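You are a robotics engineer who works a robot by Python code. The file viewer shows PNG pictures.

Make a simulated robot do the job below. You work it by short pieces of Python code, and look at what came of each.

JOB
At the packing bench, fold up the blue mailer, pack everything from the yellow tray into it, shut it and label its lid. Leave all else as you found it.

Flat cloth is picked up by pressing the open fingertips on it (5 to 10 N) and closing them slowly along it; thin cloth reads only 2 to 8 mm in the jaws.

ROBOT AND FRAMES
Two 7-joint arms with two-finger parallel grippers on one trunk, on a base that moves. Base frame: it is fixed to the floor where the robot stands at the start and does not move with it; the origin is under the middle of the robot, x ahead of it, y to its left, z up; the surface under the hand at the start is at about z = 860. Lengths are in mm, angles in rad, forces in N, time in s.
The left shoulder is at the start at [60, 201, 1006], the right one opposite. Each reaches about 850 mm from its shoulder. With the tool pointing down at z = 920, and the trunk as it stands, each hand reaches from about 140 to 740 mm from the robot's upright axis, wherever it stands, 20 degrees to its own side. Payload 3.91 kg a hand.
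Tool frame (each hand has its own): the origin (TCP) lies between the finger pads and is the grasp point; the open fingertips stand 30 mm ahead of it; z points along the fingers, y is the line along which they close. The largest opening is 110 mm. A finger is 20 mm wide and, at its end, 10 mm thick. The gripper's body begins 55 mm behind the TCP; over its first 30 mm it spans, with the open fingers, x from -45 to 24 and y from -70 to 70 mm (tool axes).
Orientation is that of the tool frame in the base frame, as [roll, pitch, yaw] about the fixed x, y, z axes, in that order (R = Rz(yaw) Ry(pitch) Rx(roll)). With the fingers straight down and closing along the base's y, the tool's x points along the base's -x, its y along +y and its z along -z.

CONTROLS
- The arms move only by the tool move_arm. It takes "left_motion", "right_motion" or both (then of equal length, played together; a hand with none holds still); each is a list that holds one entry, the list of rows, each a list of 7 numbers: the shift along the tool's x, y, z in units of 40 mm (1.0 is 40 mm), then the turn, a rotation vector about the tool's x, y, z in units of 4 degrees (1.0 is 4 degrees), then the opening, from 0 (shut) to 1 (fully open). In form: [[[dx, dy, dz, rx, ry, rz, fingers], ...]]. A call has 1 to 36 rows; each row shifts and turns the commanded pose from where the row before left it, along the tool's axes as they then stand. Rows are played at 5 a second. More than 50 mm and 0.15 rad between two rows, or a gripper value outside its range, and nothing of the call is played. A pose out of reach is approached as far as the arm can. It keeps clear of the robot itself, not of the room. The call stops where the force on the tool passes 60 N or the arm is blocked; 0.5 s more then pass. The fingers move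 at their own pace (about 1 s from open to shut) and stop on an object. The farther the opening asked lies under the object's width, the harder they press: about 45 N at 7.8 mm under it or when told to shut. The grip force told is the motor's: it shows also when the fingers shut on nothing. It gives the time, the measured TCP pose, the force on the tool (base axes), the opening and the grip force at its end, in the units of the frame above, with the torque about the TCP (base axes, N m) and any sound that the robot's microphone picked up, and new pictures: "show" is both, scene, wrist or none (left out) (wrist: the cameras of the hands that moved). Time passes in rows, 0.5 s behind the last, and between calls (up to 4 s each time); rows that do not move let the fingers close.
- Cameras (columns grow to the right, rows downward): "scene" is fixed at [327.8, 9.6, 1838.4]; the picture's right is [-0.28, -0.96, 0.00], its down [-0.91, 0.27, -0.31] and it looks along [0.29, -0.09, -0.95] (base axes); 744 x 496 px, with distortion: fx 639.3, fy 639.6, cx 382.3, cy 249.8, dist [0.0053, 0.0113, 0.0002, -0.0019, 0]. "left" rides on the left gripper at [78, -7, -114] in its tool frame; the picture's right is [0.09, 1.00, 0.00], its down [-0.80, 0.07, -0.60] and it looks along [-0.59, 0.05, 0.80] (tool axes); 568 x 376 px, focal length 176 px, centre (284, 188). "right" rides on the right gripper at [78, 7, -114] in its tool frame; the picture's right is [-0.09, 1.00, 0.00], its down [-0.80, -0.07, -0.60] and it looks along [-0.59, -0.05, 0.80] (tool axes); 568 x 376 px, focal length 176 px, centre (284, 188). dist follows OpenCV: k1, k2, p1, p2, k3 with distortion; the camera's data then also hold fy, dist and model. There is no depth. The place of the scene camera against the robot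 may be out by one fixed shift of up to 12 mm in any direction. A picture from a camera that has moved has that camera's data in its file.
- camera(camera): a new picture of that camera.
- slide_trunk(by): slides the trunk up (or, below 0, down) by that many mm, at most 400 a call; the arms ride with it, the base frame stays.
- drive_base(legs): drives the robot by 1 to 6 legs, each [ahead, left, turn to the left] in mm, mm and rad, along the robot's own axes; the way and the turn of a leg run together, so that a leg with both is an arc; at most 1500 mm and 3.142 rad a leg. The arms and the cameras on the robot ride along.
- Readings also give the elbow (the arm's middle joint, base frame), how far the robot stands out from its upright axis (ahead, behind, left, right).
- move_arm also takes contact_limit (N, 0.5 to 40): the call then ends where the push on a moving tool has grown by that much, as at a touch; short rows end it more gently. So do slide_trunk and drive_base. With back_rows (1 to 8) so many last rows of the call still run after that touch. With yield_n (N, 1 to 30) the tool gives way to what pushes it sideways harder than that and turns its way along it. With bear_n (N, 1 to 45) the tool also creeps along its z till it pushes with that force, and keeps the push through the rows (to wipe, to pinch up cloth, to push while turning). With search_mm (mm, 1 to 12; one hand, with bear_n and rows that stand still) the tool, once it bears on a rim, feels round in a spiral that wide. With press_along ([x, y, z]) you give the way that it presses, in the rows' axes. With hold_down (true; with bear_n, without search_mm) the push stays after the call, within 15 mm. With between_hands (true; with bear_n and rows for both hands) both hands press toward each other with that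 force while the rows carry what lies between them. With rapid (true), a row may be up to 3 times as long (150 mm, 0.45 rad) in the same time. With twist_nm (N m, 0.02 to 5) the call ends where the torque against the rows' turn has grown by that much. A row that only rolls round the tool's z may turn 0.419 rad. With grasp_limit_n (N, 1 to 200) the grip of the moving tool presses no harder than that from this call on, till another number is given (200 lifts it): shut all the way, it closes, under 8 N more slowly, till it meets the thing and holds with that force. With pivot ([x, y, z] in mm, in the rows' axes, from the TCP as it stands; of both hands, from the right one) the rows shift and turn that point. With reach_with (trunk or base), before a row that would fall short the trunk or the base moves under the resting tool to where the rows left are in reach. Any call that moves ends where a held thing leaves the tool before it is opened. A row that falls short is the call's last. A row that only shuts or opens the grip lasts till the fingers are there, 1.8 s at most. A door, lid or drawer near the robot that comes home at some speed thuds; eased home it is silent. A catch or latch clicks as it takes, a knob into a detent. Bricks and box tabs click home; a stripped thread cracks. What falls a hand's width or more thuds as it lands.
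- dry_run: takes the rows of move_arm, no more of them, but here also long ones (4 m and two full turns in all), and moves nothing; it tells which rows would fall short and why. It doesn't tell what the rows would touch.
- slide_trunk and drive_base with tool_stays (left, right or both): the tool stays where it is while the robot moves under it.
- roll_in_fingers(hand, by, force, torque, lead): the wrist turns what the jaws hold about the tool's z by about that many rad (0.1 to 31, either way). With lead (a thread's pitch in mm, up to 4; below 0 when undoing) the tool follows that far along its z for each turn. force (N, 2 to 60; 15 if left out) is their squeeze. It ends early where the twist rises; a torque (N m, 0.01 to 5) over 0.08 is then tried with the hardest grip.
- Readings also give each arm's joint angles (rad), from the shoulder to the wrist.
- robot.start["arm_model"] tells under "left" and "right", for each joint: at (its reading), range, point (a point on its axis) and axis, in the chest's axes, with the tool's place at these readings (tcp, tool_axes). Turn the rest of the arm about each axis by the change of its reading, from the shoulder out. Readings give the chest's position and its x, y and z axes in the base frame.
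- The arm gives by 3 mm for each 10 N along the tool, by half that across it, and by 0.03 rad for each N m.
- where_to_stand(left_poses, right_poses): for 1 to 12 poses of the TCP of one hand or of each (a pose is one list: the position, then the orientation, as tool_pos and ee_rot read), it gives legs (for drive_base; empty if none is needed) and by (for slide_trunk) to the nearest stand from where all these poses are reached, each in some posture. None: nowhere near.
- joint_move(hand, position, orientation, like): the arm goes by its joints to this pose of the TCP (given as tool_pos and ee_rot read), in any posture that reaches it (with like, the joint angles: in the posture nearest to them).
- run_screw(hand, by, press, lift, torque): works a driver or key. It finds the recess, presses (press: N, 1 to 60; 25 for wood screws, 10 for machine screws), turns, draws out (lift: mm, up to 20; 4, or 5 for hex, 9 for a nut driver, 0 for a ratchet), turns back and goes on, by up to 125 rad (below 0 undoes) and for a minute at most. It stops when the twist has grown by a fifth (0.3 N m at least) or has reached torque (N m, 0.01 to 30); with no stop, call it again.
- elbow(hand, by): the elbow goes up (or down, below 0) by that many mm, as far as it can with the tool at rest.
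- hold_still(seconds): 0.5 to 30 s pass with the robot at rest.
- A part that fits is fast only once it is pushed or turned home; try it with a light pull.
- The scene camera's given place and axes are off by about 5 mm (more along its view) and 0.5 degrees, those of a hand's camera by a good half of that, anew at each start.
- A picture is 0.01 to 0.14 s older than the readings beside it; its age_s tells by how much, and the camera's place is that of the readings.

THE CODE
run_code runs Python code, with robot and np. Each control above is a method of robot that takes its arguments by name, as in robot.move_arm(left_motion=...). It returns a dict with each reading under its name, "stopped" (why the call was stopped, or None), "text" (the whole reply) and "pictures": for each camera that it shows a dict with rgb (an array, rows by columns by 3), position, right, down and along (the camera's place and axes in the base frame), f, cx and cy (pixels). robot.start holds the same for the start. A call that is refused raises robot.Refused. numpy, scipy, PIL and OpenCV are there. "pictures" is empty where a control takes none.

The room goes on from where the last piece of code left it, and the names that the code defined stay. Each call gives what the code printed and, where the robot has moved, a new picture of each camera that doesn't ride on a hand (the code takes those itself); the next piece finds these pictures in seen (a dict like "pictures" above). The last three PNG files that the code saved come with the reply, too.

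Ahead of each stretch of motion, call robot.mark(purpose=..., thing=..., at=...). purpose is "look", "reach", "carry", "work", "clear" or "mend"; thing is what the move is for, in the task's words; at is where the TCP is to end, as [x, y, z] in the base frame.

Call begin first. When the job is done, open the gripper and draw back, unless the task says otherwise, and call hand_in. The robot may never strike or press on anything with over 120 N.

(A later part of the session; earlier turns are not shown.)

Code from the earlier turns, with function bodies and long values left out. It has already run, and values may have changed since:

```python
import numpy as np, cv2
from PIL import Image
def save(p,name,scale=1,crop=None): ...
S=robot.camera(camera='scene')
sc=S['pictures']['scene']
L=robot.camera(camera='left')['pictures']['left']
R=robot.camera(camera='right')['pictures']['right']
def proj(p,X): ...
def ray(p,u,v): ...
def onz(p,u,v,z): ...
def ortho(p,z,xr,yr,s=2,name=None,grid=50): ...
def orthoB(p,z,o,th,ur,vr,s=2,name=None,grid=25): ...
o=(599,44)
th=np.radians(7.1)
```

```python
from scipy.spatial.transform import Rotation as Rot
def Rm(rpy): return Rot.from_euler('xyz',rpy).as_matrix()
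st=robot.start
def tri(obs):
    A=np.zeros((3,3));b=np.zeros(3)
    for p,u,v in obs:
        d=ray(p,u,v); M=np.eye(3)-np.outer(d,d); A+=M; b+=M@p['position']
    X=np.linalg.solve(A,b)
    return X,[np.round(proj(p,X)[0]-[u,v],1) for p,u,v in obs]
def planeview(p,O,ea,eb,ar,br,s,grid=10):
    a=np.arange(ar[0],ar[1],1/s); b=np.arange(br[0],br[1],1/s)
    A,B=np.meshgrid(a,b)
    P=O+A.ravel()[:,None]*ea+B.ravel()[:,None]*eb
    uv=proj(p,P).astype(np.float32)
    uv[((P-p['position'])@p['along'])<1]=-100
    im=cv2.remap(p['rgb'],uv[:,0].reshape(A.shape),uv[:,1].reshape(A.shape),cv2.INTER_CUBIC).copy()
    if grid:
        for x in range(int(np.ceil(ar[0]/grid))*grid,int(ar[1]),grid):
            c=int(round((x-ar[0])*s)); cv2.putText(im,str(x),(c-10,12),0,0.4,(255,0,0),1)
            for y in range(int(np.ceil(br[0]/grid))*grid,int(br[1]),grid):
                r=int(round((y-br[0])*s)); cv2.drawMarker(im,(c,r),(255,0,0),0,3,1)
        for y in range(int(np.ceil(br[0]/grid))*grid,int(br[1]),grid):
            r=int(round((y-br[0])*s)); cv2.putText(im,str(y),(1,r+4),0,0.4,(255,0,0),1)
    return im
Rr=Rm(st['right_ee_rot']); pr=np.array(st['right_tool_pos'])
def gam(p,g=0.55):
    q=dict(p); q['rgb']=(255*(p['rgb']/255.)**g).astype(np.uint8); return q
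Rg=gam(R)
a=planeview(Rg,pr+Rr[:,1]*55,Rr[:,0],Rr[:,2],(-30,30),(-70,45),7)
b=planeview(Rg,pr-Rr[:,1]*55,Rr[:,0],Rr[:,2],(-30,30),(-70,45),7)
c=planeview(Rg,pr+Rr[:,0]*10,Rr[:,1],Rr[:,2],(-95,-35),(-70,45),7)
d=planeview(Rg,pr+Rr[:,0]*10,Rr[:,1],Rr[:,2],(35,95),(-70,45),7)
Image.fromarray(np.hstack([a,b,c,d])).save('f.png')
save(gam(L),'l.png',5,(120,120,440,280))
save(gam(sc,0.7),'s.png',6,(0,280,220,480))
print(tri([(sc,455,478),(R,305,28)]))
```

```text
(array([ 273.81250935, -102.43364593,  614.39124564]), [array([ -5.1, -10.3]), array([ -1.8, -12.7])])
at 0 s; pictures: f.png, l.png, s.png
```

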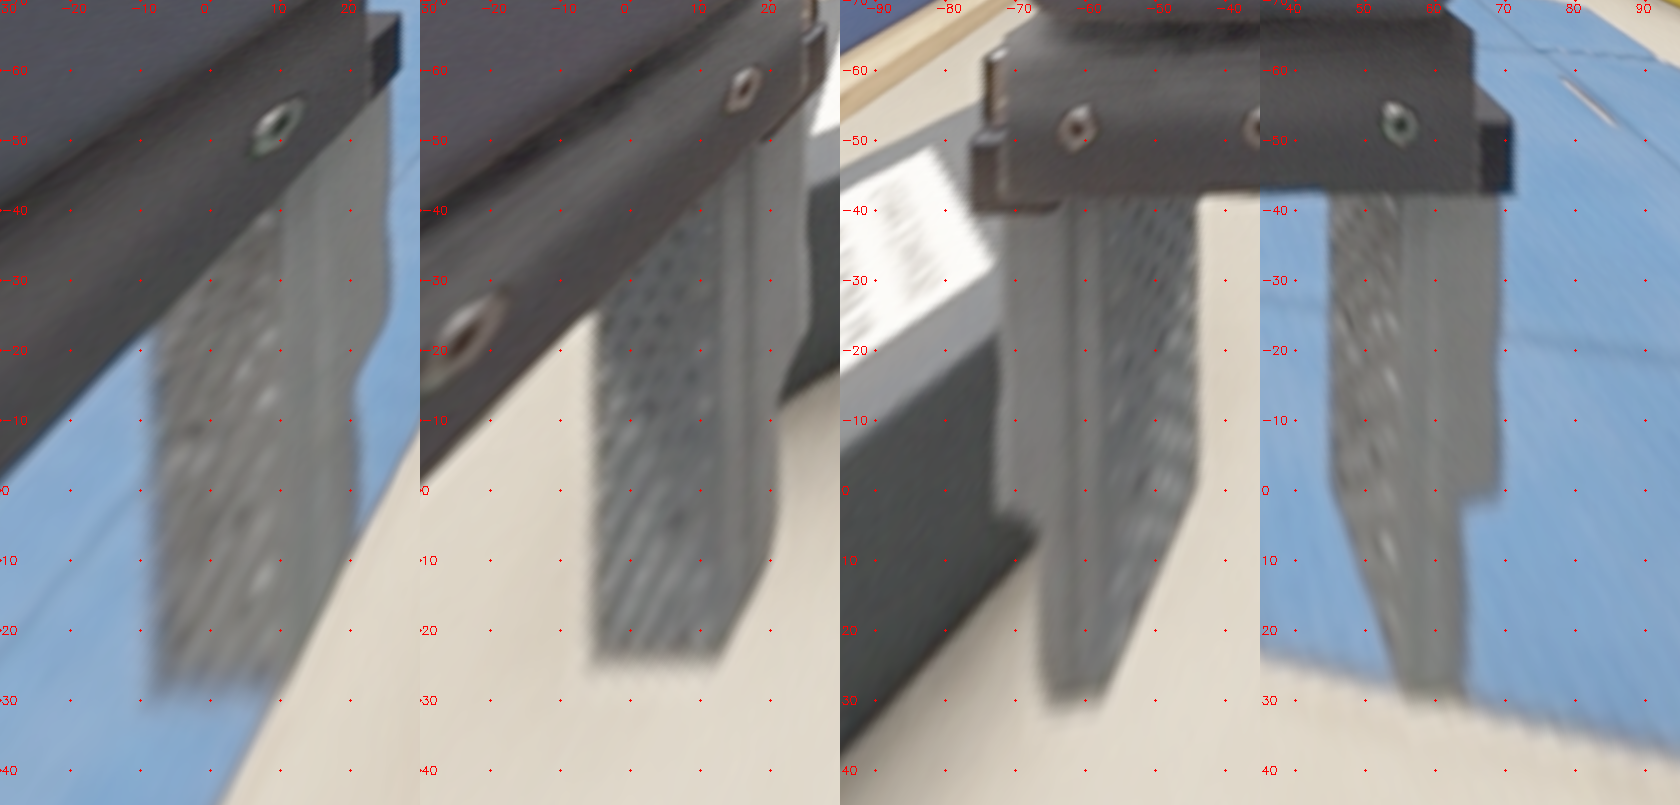

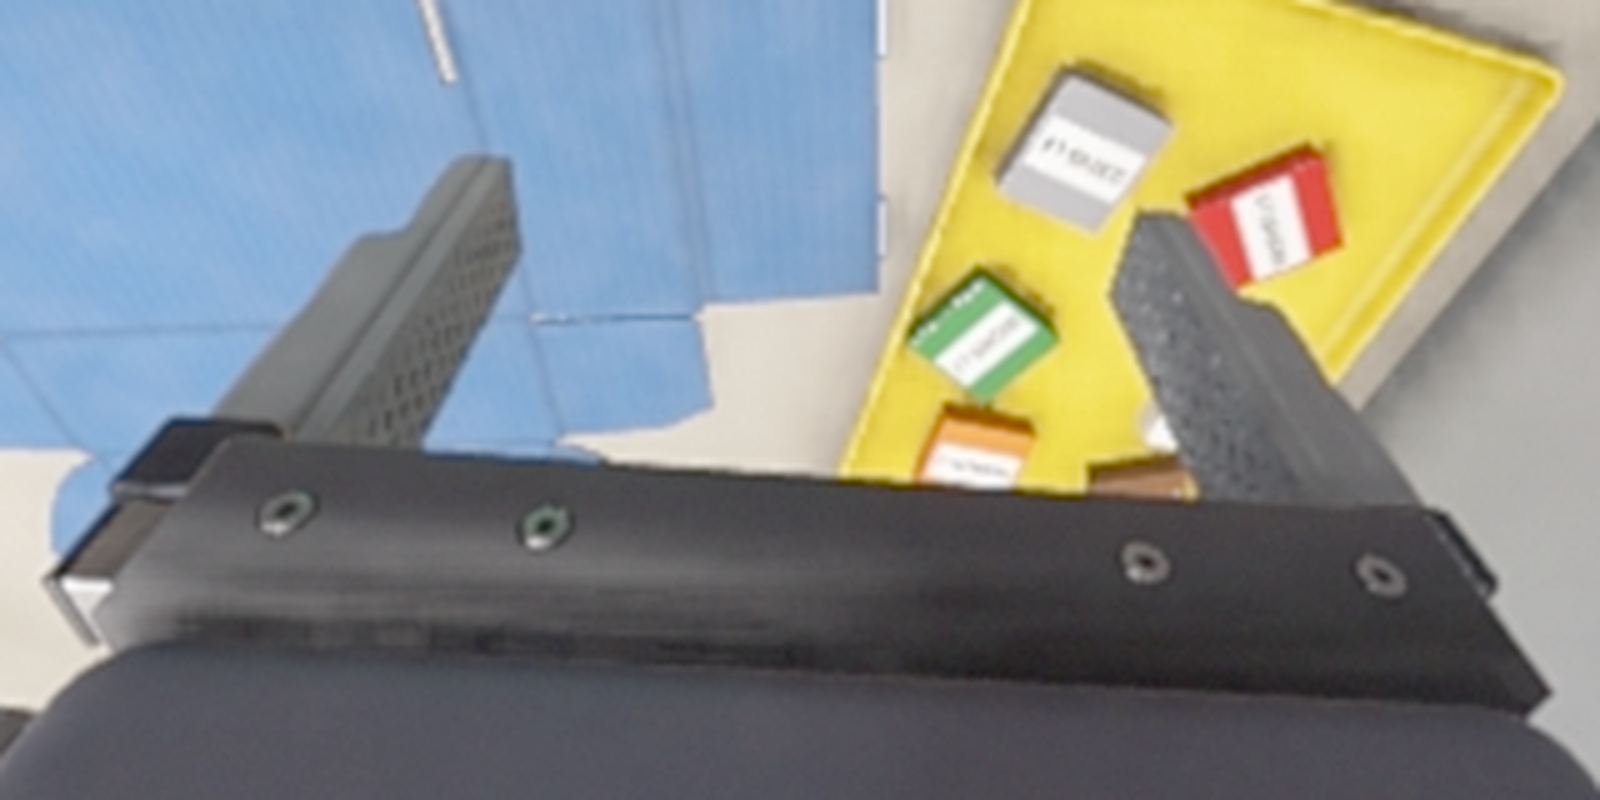

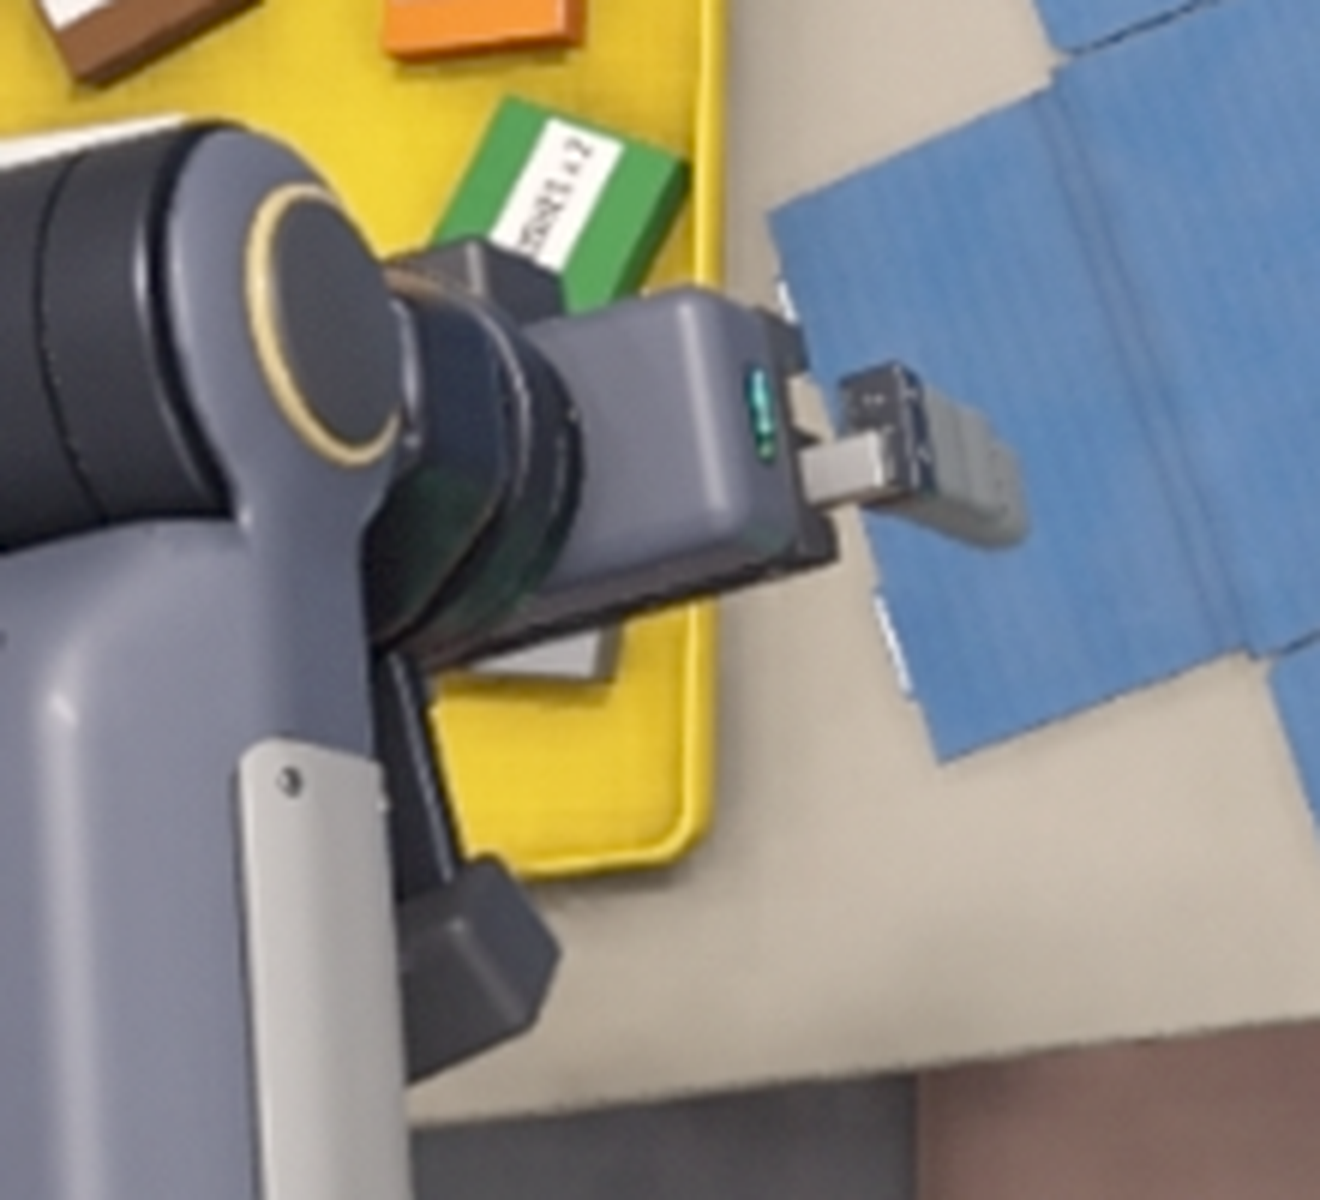

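```python
AM=st['arm_model']
def fk(hand,q,chest=None,full=False):
    m=AM[hand]; T=np.eye(4); pts=[];axs=[]
    for i in range(7):
        p=np.array(m['point'][i]); a=np.array(m['axis'][i]); a=a/np.linalg.norm(a)
        pts.append(T[:3,:3]@p+T[:3,3]); axs.append(T[:3,:3]@a)
        Ri=Rot.from_rotvec(a*(q[i]-m['at'][i])).as_matrix()
        Ti=np.eye(4); Ti[:3,:3]=Ri; Ti[:3,3]=p-Ri@p
        T=T@Ti
    tcp=T[:3,:3]@np.array(m['tcp'])+T[:3,3]; Rt=T[:3,:3]@np.array(m['tool_axes']).T
    if chest is not None:
        cp,cR=chest; tcp=cp+cR@tcp; Rt=cR@Rt; pts=[cp+cR@p for p in pts]; axs=[cR@a for a in axs]
    return (tcp,Rt,np.array(pts),np.array(axs)) if full else (tcp,Rt)
def chest_of(s): return np.array(s['chest position']),np.array(s['chest axes']).T
print(fk('left',st['left_joint angles'],chest_of(st)), fk('right',st['right_joint angles'],chest_of(st)))
# base front from two rays
for p,uv in ((sc,(445,478)),(R,(300,28))):
    print([np.round(onz(p,*uv,z)) for z in (100,200,300,400)])
d=[3.1416,0,3.1416]
for lp,rp in (([[925,400,895]+d],None),(None,[[893,-101,890]+d]),([[600,140,890]+d],[[893,-101,890]+d]),([[925,400,895]+d,[600,44,900]+d],None),(None,[[1000,-101,890]+d])):
    kw={}
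    if lp: kw['left_poses']=lp
    if rp: kw['right_poses']=rp
    print(robot.where_to_stand(**kw)['text'])
```

```text
(array([ 507.24565139,  297.44807728, 1075.39501585]), array([[-1.00000376e+00, -3.35080085e-04,  1.70726867e-03],
       [-3.37024829e-04,  9.99999978e-01, -3.47412987e-04],
       [-1.70718179e-03, -3.48255763e-04, -1.00000384e+00]])) (array([ 415.20761441, -154.21680198,  995.20916359]), array([[-1.00000386e+00, -1.59311270e-03,  5.31297262e-04],
       [-1.59453499e-03,  9.99998596e-01, -6.38000543e-04],
       [-5.30299743e-04, -6.39115233e-04, -1.00000499e+00]]))
[array([ 231., -130.,  100.]), array([ 236., -122.,  200.]), array([ 242., -114.,  300.]), array([ 248., -106.,  400.])]
[array([243., -69., 100.]), array([253., -77., 200.]), array([262., -85., 300.]), array([272., -93., 400.])]
legs: [[375.0, 150.0, 0.0]]
by: -100.0
legs: [[375.0, 150.0, 0.0]]
by: -100.0
legs: [[375.0, 150.0, 0.0]]
by: -100.0
legs: [[375.0, 150.0, 0.0]]
by: -100.0
legs: [[375.0, 225.0, 0.0], [0.0, 0.0, 0.524]]
by: -100.0
at 0 s; pictures: scene
```

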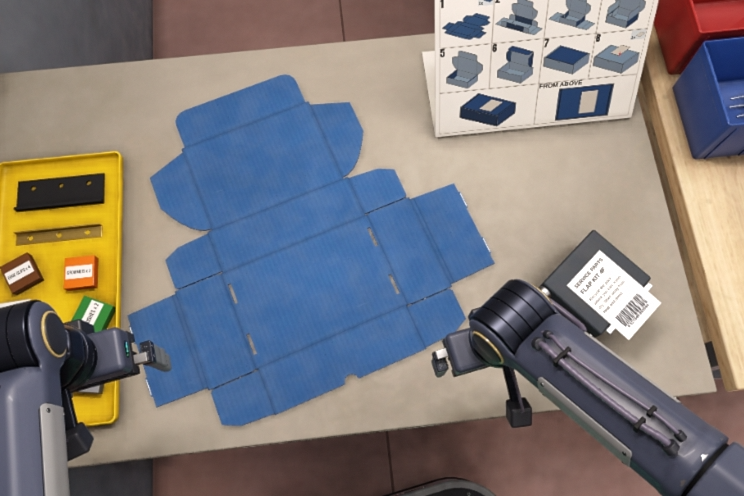

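```python
def Rz(a): return Rot.from_rotvec([0,0,a]).as_matrix()
def rot(axis,deg): 
    axis=np.array(axis,float); return Rot.from_rotvec(axis/np.linalg.norm(axis)*np.radians(deg)).as_matrix()
def ik(hand,p,Rt,chest,q0,it=150):
    q=np.array(q0,float); rg=np.array(AM[hand]['range'])
    for k in range(it):
        t,Rc,pts,axs=fk(hand,q,chest,True)
        e=np.r_[(p-t)/300.,Rot.from_matrix(Rt@Rc.T).as_rotvec()]
        if np.linalg.norm(e)<1e-3: break
        J=np.vstack([np.cross(axs,t-pts).T/300.,axs.T])
        dq=J.T@np.linalg.solve(J@J.T+0.003*np.eye(6),e)
        dq*=min(1,0.3/np.abs(dq).max())
        q=np.clip(q+dq,rg[:,0]+0.02,rg[:,1]-0.02)
    return q,np.linalg.norm(e[:3])*300,np.degrees(np.linalg.norm(e[3:])),pts
BOX={'o':np.array([603.,44.5,860.]),'th':np.radians(7.1)}
def RB(): return Rz(BOX['th'])
def B2W(p): return BOX['o']+np.array(p,float)@RB().T
def W2B(p): return (np.array(p,float)-BOX['o'])@RB()
U_,V_,W_=np.eye(3)
def ori(x,z=(0,0,-1)):
    z=np.array(z,float); z/=np.linalg.norm(z); x=np.array(x,float); x=x-z*(x@z); x/=np.linalg.norm(x)
    return np.column_stack([x,np.cross(z,x),z])
ch=(np.array([175,130,1006.5]),Rz(-0.17))
ql=st['left_joint angles']; qr=st['right_joint angles']
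tests=[('left',B2W([-101,80,30]),RB()@ori(V_)),('right',B2W([30,-60,33]),RB()@ori(-U_)),
('left',B2W([270,125,30]),RB()@ori(-U_)),('left',B2W([200,130,40]),RB()@ori(-U_,(0,-.77,-.64))),
('left',B2W([60,100,80]),RB()@ori(-U_,(0,-.77,-.64))),
('left',np.array([925,400,897.]),ori(V_)),('left',np.array([925,400,897.]),rot(V_,-12)@ori(V_)),('left',np.array([925,400,897.]),rot(V_,-20)@ori(V_)),
('right',B2W([0,-225,30]),RB()@ori(-U_)),('right',B2W([0,-150,30]),RB()@ori(-U_))]
for h,p,Rt in tests:
    q,ep,er,pts=ik(h,p,Rt,ch,ql if h=='left' else qr)
    print(h,p.round(),q.round(2),round(ep,1),round(er,1),pts[3].round())
```

```text
left [493. 111. 890.] [-0.4   0.52  0.27  2.12 -0.57  0.83 -0.18] 0.0 0.0 [ 425.  332. 1305.]
right [640. -11. 893.] [-0.32  0.74  0.07  1.59 -0.45  1.    0.36] 0.0 0.0 [ 408. -133. 1266.]
left [855. 202. 890.] [-0.1   1.09 -0.07  0.73 -0.29  1.35  0.43] 0.1 0.0 [ 565.  293. 1163.]
left [785. 198. 900.] [ 0.36  0.8   0.24  1.38  0.47  0.89 -0.23] 0.0 0.0 [ 517.  439. 1199.]
left [650. 151. 940.] [ 0.29  0.47  0.27  1.93  0.67  0.65 -0.33] 0.0 0.0 [ 434.  436. 1276.]
left [925. 400. 897.] [ 0.21  1.45  0.13  0.05 -0.49  1.83 -1.77] 104.4 17.0 [ 603.  343. 1023.]
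left [925. 400. 897.] [ 0.28  1.09  0.19  0.53 -0.51  1.27 -1.57] 0.1 0.0 [ 572.  401. 1127.]
left [925. 400. 897.] [ 0.32  0.96  0.21  0.79 -0.55  1.   -1.49] 0.3 0.0 [ 551.  420. 1158.]
right [ 631. -179.  890.] [-0.02  0.61 -0.01  1.6  -0.42  0.98 -0.04] 0.1 0.0 [ 373. -201. 1269.]
right [ 622. -104.  890.] [-0.17  0.62  0.01  1.68 -0.44  0.95  0.16] 0.0 0.0 [ 378. -174. 1277.]
at 0 s; pictures: none, as the robot has not moved
```

```python
last={}
def upd(r):
    global last
    last=dict(last); last.update({k:v for k,v in r.items()})
    return r
def pose(h): return np.array(last[h+'_tool_pos']),Rm(last[h+'_ee_rot'])
def poseB(h):
    p,Rt=pose(h); return W2B(p),RB().T@Rt
upd(st)
robot.mark(purpose='reach',thing='blue mailer',at=[560,-93,994])
r=upd(robot.drive_base(legs=[[163,144,-0.17]]))
print(r['text'])
L=robot.camera(camera='left')['pictures']['left']; R=robot.camera(camera='right')['pictures']['right']
save(L,'l.png',2.5); save(R,'r.png',2.5)
```

```text
clock: 2.0
left_tool_pos: [729.5, 341.2, 1073.8]
left_ee_rot: [3.141, -0.002, 2.978]
left_ft_force: [-0.2, -0.4, 0.8]
left_moment: [0.0, -0.03, 0.03]
left_grip_width: 109.6
left_grasp_force: 0.1
left_joint angles: [-0.033, 0.417, -0.038, 1.216, -0.335, 1.51, 0.019]
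left_elbow: [423.1, 401.5, 1300.1]
right_tool_pos: [564.5, -88.4, 993.2]
right_ee_rot: [-3.14, -0.004, 2.979]
right_ft_force: [0.7, -0.8, -0.8]
right_moment: [0.0, -0.03, -0.02]
right_grip_width: 110.1
right_grasp_force: 0.1
right_joint angles: [-0.283, 0.311, 0.023, 1.785, -0.368, 1.18, 0.469]
right_elbow: [288.8, -173.8, 1317.8]
trunk travel left (down, up): [-450.0, 140.0]
robot x, y, heading: [175.1, 133.1, -0.158]
stands out: [556.0, 287.0, 367.0, 353.0]
chest position: [179.2, 131.2, 1006.1]
chest axes: [[0.9868, -0.1617, -0.002], [0.1617, 0.9868, -0.0004], [0.0021, 0.0, 1.0]]
at 2 s; pictures: scene, l.png, r.png
```

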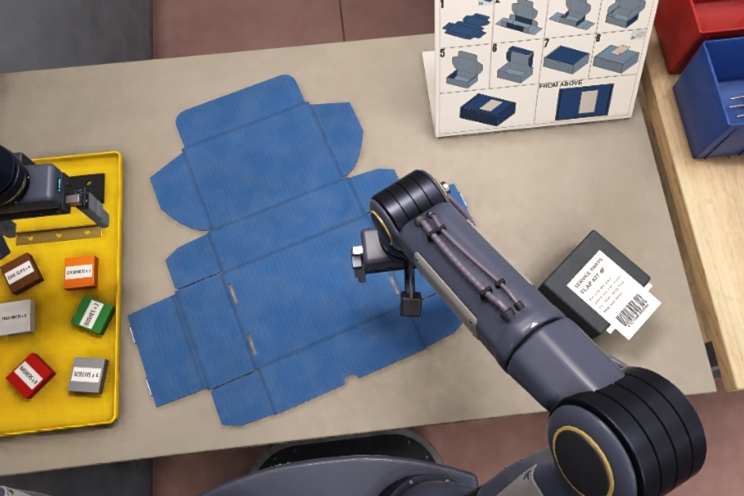

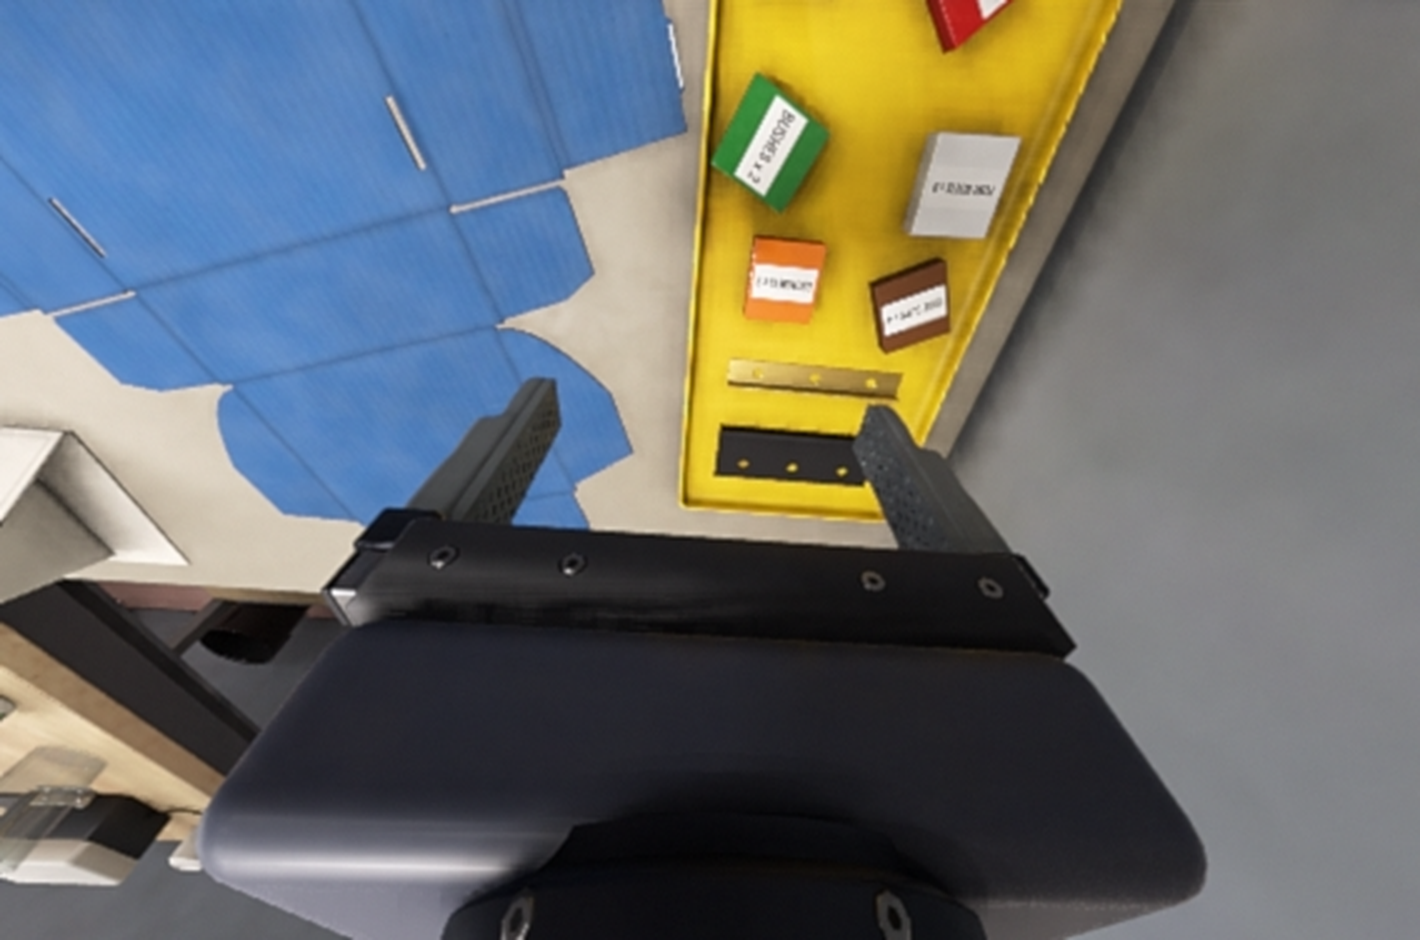

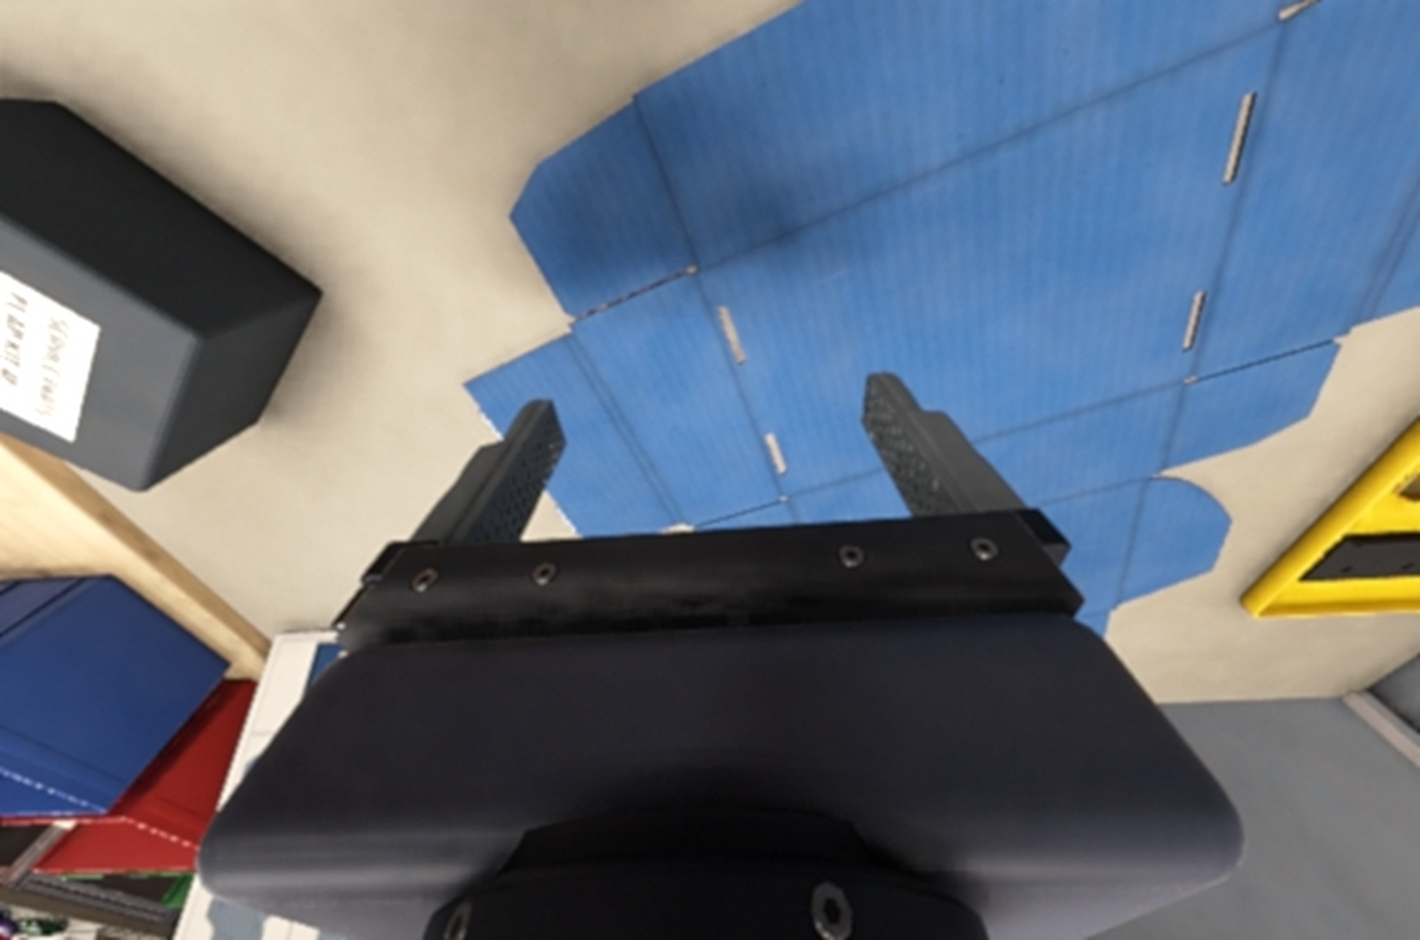

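```python
PICS={'sc0':sc,'L0':st['pictures'].get('left'),'sc1':seen['scene'],'L1':L,'R1':R}
a=orthoB(L,862,BOX['o'],BOX['th'],(-170,330),(-290,290),1.5)
b=orthoB(R,862,BOX['o'],BOX['th'],(-170,330),(-290,290),1.5)
Image.fromarray(np.hstack([a,b])).save('o.png')
a=ortho(L,885,(480,980),(280,620),2.4,None,50); b=ortho(seen['scene'],885,(480,980),(280,620),2.4,None,50)
Image.fromarray(np.hstack([a,b])).save('t.png')
print(st['pictures'].keys())
```

```text
dict_keys(['scene', 'right', 'left'])
at 2 s; pictures: o.png, t.png
```

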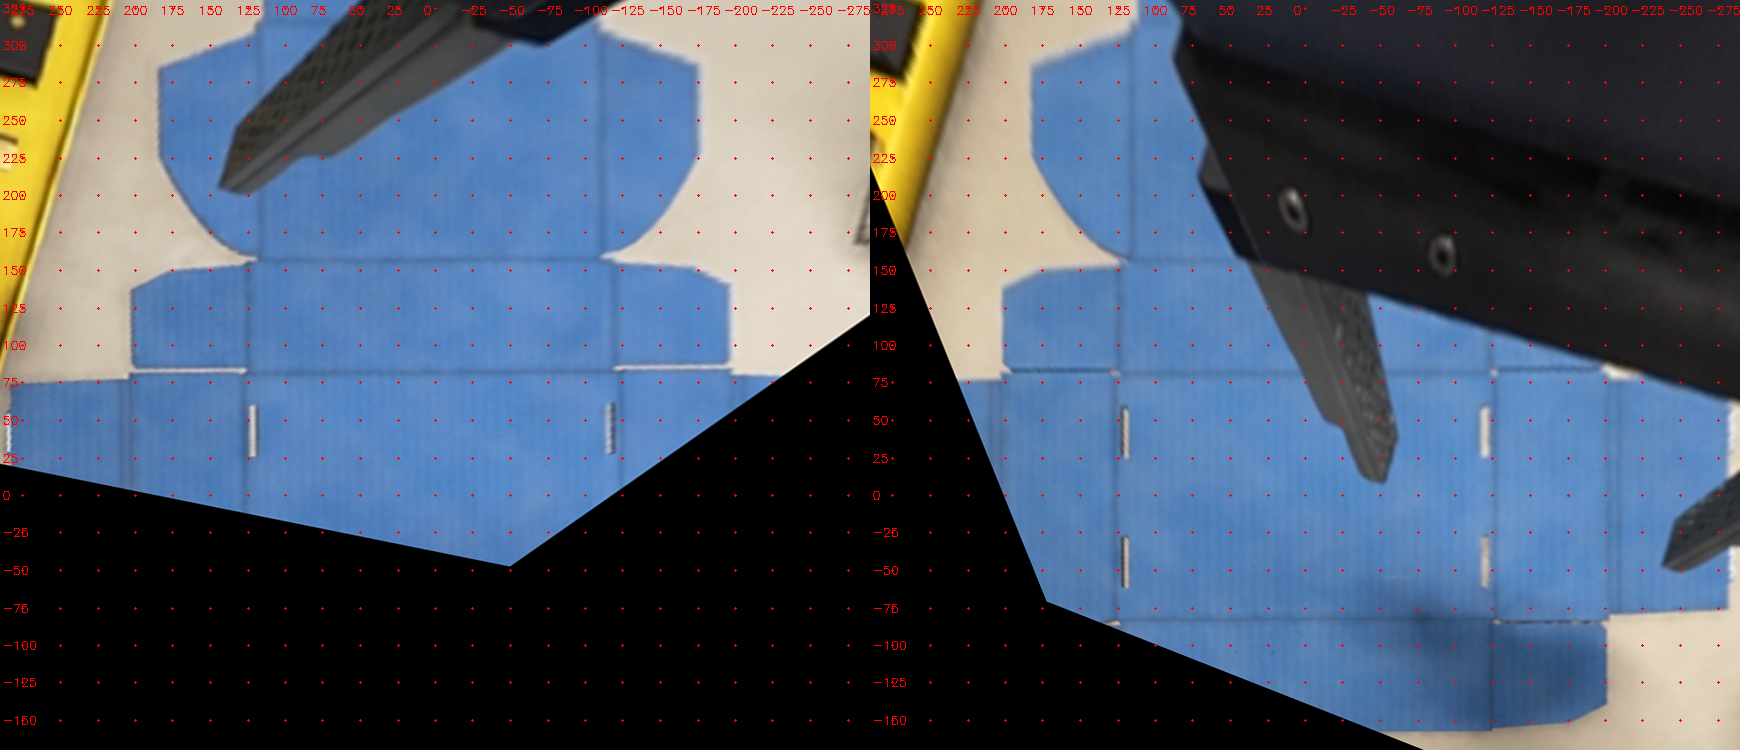

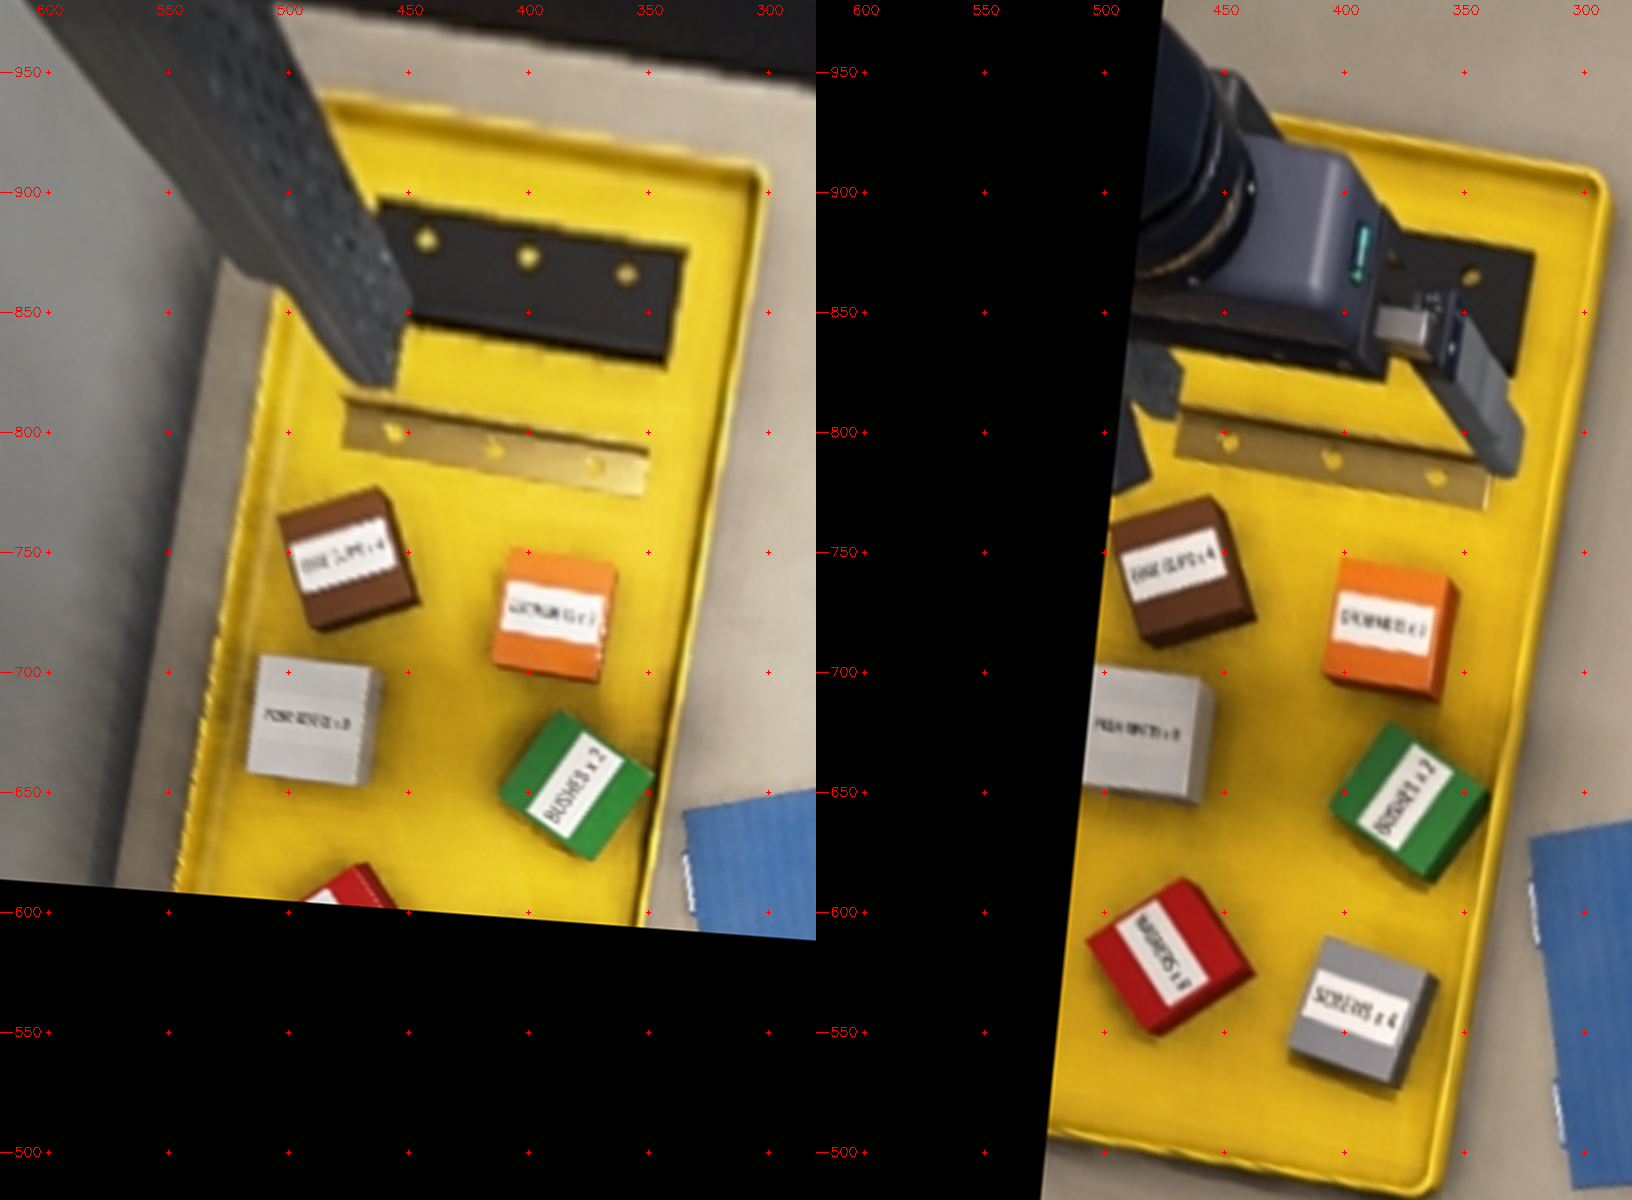

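```python
from scipy.spatial.transform import Slerp
from scipy.ndimage import gaussian_filter1d
CMD={}   # commanded pose (world) and opening
for h in ('left','right'): CMD[h]=[*pose(h),1.0]
def sync(h,op=None):
    p,Rt=pose(h); CMD[h]=[p,Rt,CMD[h][2] if op is None else op]
def P(pt,Rb,op=None,off=(0,0,30)):
    "box-frame point pt for the tool-frame point off -> world waypoint"
    Rw=RB()@Rb; return (B2W(pt)-Rw@np.array(off,float),Rw,op)
def dense(h,wps,v,w,blend):
    pts=[tuple(CMD[h])]
    for p,Rt,op in wps: pts.append((np.array(p,float),Rt,pts[-1][2] if op is None else op))
    s=[0]
    for a,b in zip(pts,pts[1:]):
        ang=np.linalg.norm(Rot.from_matrix(a[1].T@b[1]).as_rotvec())
        s.append(s[-1]+max(np.linalg.norm(b[0]-a[0])/v,ang/w,abs(b[2]-a[2])*4,1e-3))
    t=np.linspace(0,s[-1],401)
    Pp=np.stack([np.interp(t,s,[q[0][i] for q in pts]) for i in range(3)],-1)
    Q=Slerp(s,Rot.from_matrix([q[1] for q in pts]))(np.clip(t,0,s[-1])).as_quat()
    for i in range(1,len(Q)):
        if Q[i]@Q[i-1]<0: Q[i]*=-1
    O=np.interp(t,s,[q[2] for q in pts])
    if blend>0 and len(pts)>2:
        sg=min(blend/s[-1]*400,80)
        def sm(A):
            E=np.vstack([2*A[0]-A[:0:-1],A,2*A[-1]-A[-2::-1]]); return gaussian_filter1d(E,sg,axis=0)[400:801]
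        Pp=sm(Pp);Q=sm(Q)
    return s[-1],Pp,Q,O
def sample(D,n,ease=True):
    S,Pp,Q,O=D
    wts=np.ones(n)
    if ease and n>=4: wts[0]=0.55; wts[-1]=0.45
    if ease and n>=7: wts[-2]=0.8; wts[1]=0.9
    f=np.cumsum(wts)/wts.sum()*400; g=np.arange(401)
    return [(np.array([np.interp(x,g,Pp[:,i]) for i in range(3)]),Rot.from_quat([np.interp(x,g,Q[:,i]) for i in range(4)]).as_matrix(),float(np.interp(x,g,O))) for x in f]
def torows(h,poses):
    p,Rt,_=CMD[h]; rows=[]
    for q,Rq,op in poses:
        rows.append([*(Rt.T@(q-p)/40),*(np.degrees(Rot.from_matrix(Rt.T@Rq).as_rotvec())/4),float(np.clip(op,0,1))]); p,Rt=q,Rq
    return [[float(x) for x in r] for r in rows]
def show(r=None):
    for h in ('left','right'):
        p,Rt=poseB(h)
        print(h,'tip',(p+Rt[:,2]*30).round(1),'z',Rt[:,2].round(3),'x',Rt[:,0].round(2),'F',(np.array(last[h+'_ft_force'])@RB()).round(1),'M',(np.array(last[h+'_moment'])@RB()).round(2),'w',last[h+'_grip_width'],'g',last[h+'_grasp_force'],'err',(W2B(pose(h)[0])-W2B(CMD[h][0])).round(1),'q',np.round(last[h+'_joint angles'],2))
    if r is not None:
        known=('clock','left_','right_','trunk travel','robot x','stands out','chest')
        print('t',r.get('clock'),'stopped:',r['stopped'],[l for l in r['text'].split('\n') if not l.startswith(known)])
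def go(left=None,right=None,v=42,w=0.135,blend=0.6,n=None,still=0,dry=False,ease=True,quiet=False,**kw):
    D={h:dense(h,x,v,w,blend) for h,x in (('left',left),('right',right)) if x}
    if n is None:
        S=max(d[0] for d in D.values()); n=int(np.ceil(S+(1.3 if ease and S>2.5 else 0))); n=max(n,1)
    PS={h:sample(d,n,ease) for h,d in D.items()}
    for h in PS: PS[h]+= [PS[h][-1]]*still
    if dry:
        r=robot.dry_run(**{h+'_motion':[torows(h,PS[h])] for h in PS}); print('dry',n,r['text']); return PS
    N=n+still
    for i in range(0,N,36):
        r=upd(robot.move_arm(**{h+'_motion':[torows(h,PS[h][i:i+36])] for h in PS},**kw))
        for h in PS: CMD[h]=list(PS[h][i:i+36][-1])
        if r['stopped']: break
    if not quiet: show(r)
    if r['stopped'] or 'bear_n' in kw or 'yield_n' in kw:
        for h in PS: sync(h)
    return r
def cam(c): return robot.camera(camera=c)['pictures'][c]
al=np.radians(2.2)
R_fw=ori(V_,(np.sin(al),0,-np.cos(al)))
R_hold=ori(-U_)
PADm=(0,-55,30); PADp=(0,55,30)
lw=[P((-161,90,50),R_fw,1,PADm),P((-161,90,7),R_fw,1,PADm)]
rw=[P((30,-50,40),R_hold,1),P((30,-50,8),R_hold,1)]
_=go(left=lw,right=rw,dry=True)
```

```text
dry 12 every row is in reach
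at 2 s; pictures: scene
```

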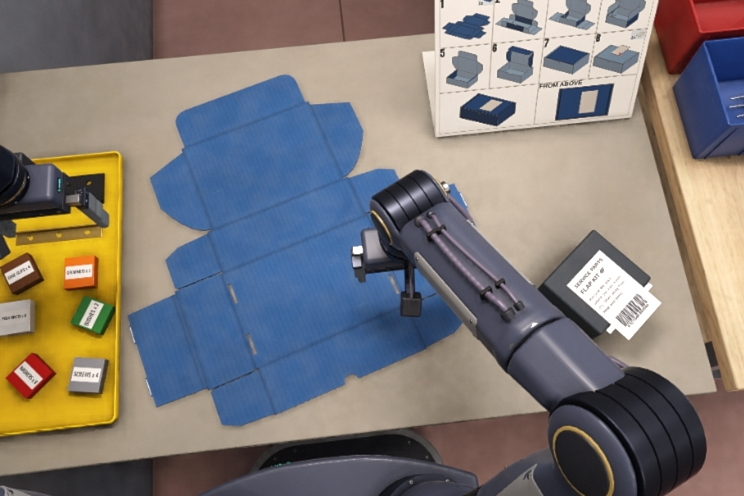

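```python
robot.mark(purpose='reach',thing='blue mailer front wall',at=lw[-1][0].round().tolist())
r=go(left=lw,right=rw)
L=cam('left');R=cam('right')
a=orthoB(L,862,BOX['o'],BOX['th'],(-190,60),(-60,210),3.2)
b=orthoB(R,862,BOX['o'],BOX['th'],(-100,150),(-190,80),3.2)
Image.fromarray(np.hstack([a,b])).save('o.png'); save(L,'l.png',2.5)
```

```text
left tip [-106.4   89.5    8.6] z [ 0.034  0.    -0.999] x [-0.01  1.    0.  ] F [-0.2 -0.7  0.1] M [0.01 0.04 0.01] w 109.6 g 0.0 err [-0.2 -0.5 -0.5] q [-0.43  0.46  0.28  2.16 -0.58  0.84 -0.13]
right tip [ 29.7 -50.7   7.7] z [ 0.005 -0.004 -1.   ] x [-1. -0. -0.] F [-0.5 -0.2 -1.4] M [-0.02  0.    0.  ] w 110.1 g 0.0 err [-0.4 -0.5 -0.3] q [-0.34  0.71  0.07  1.62 -0.44  1.    0.39]
t 5.3 stopped: None ["left joints allow a turn about the tool's z of: [3.316, -4.189]", "right joints allow a turn about the tool's z of: [3.491, -3.84]"]
at 5 s; pictures: scene, o.png, l.png
```

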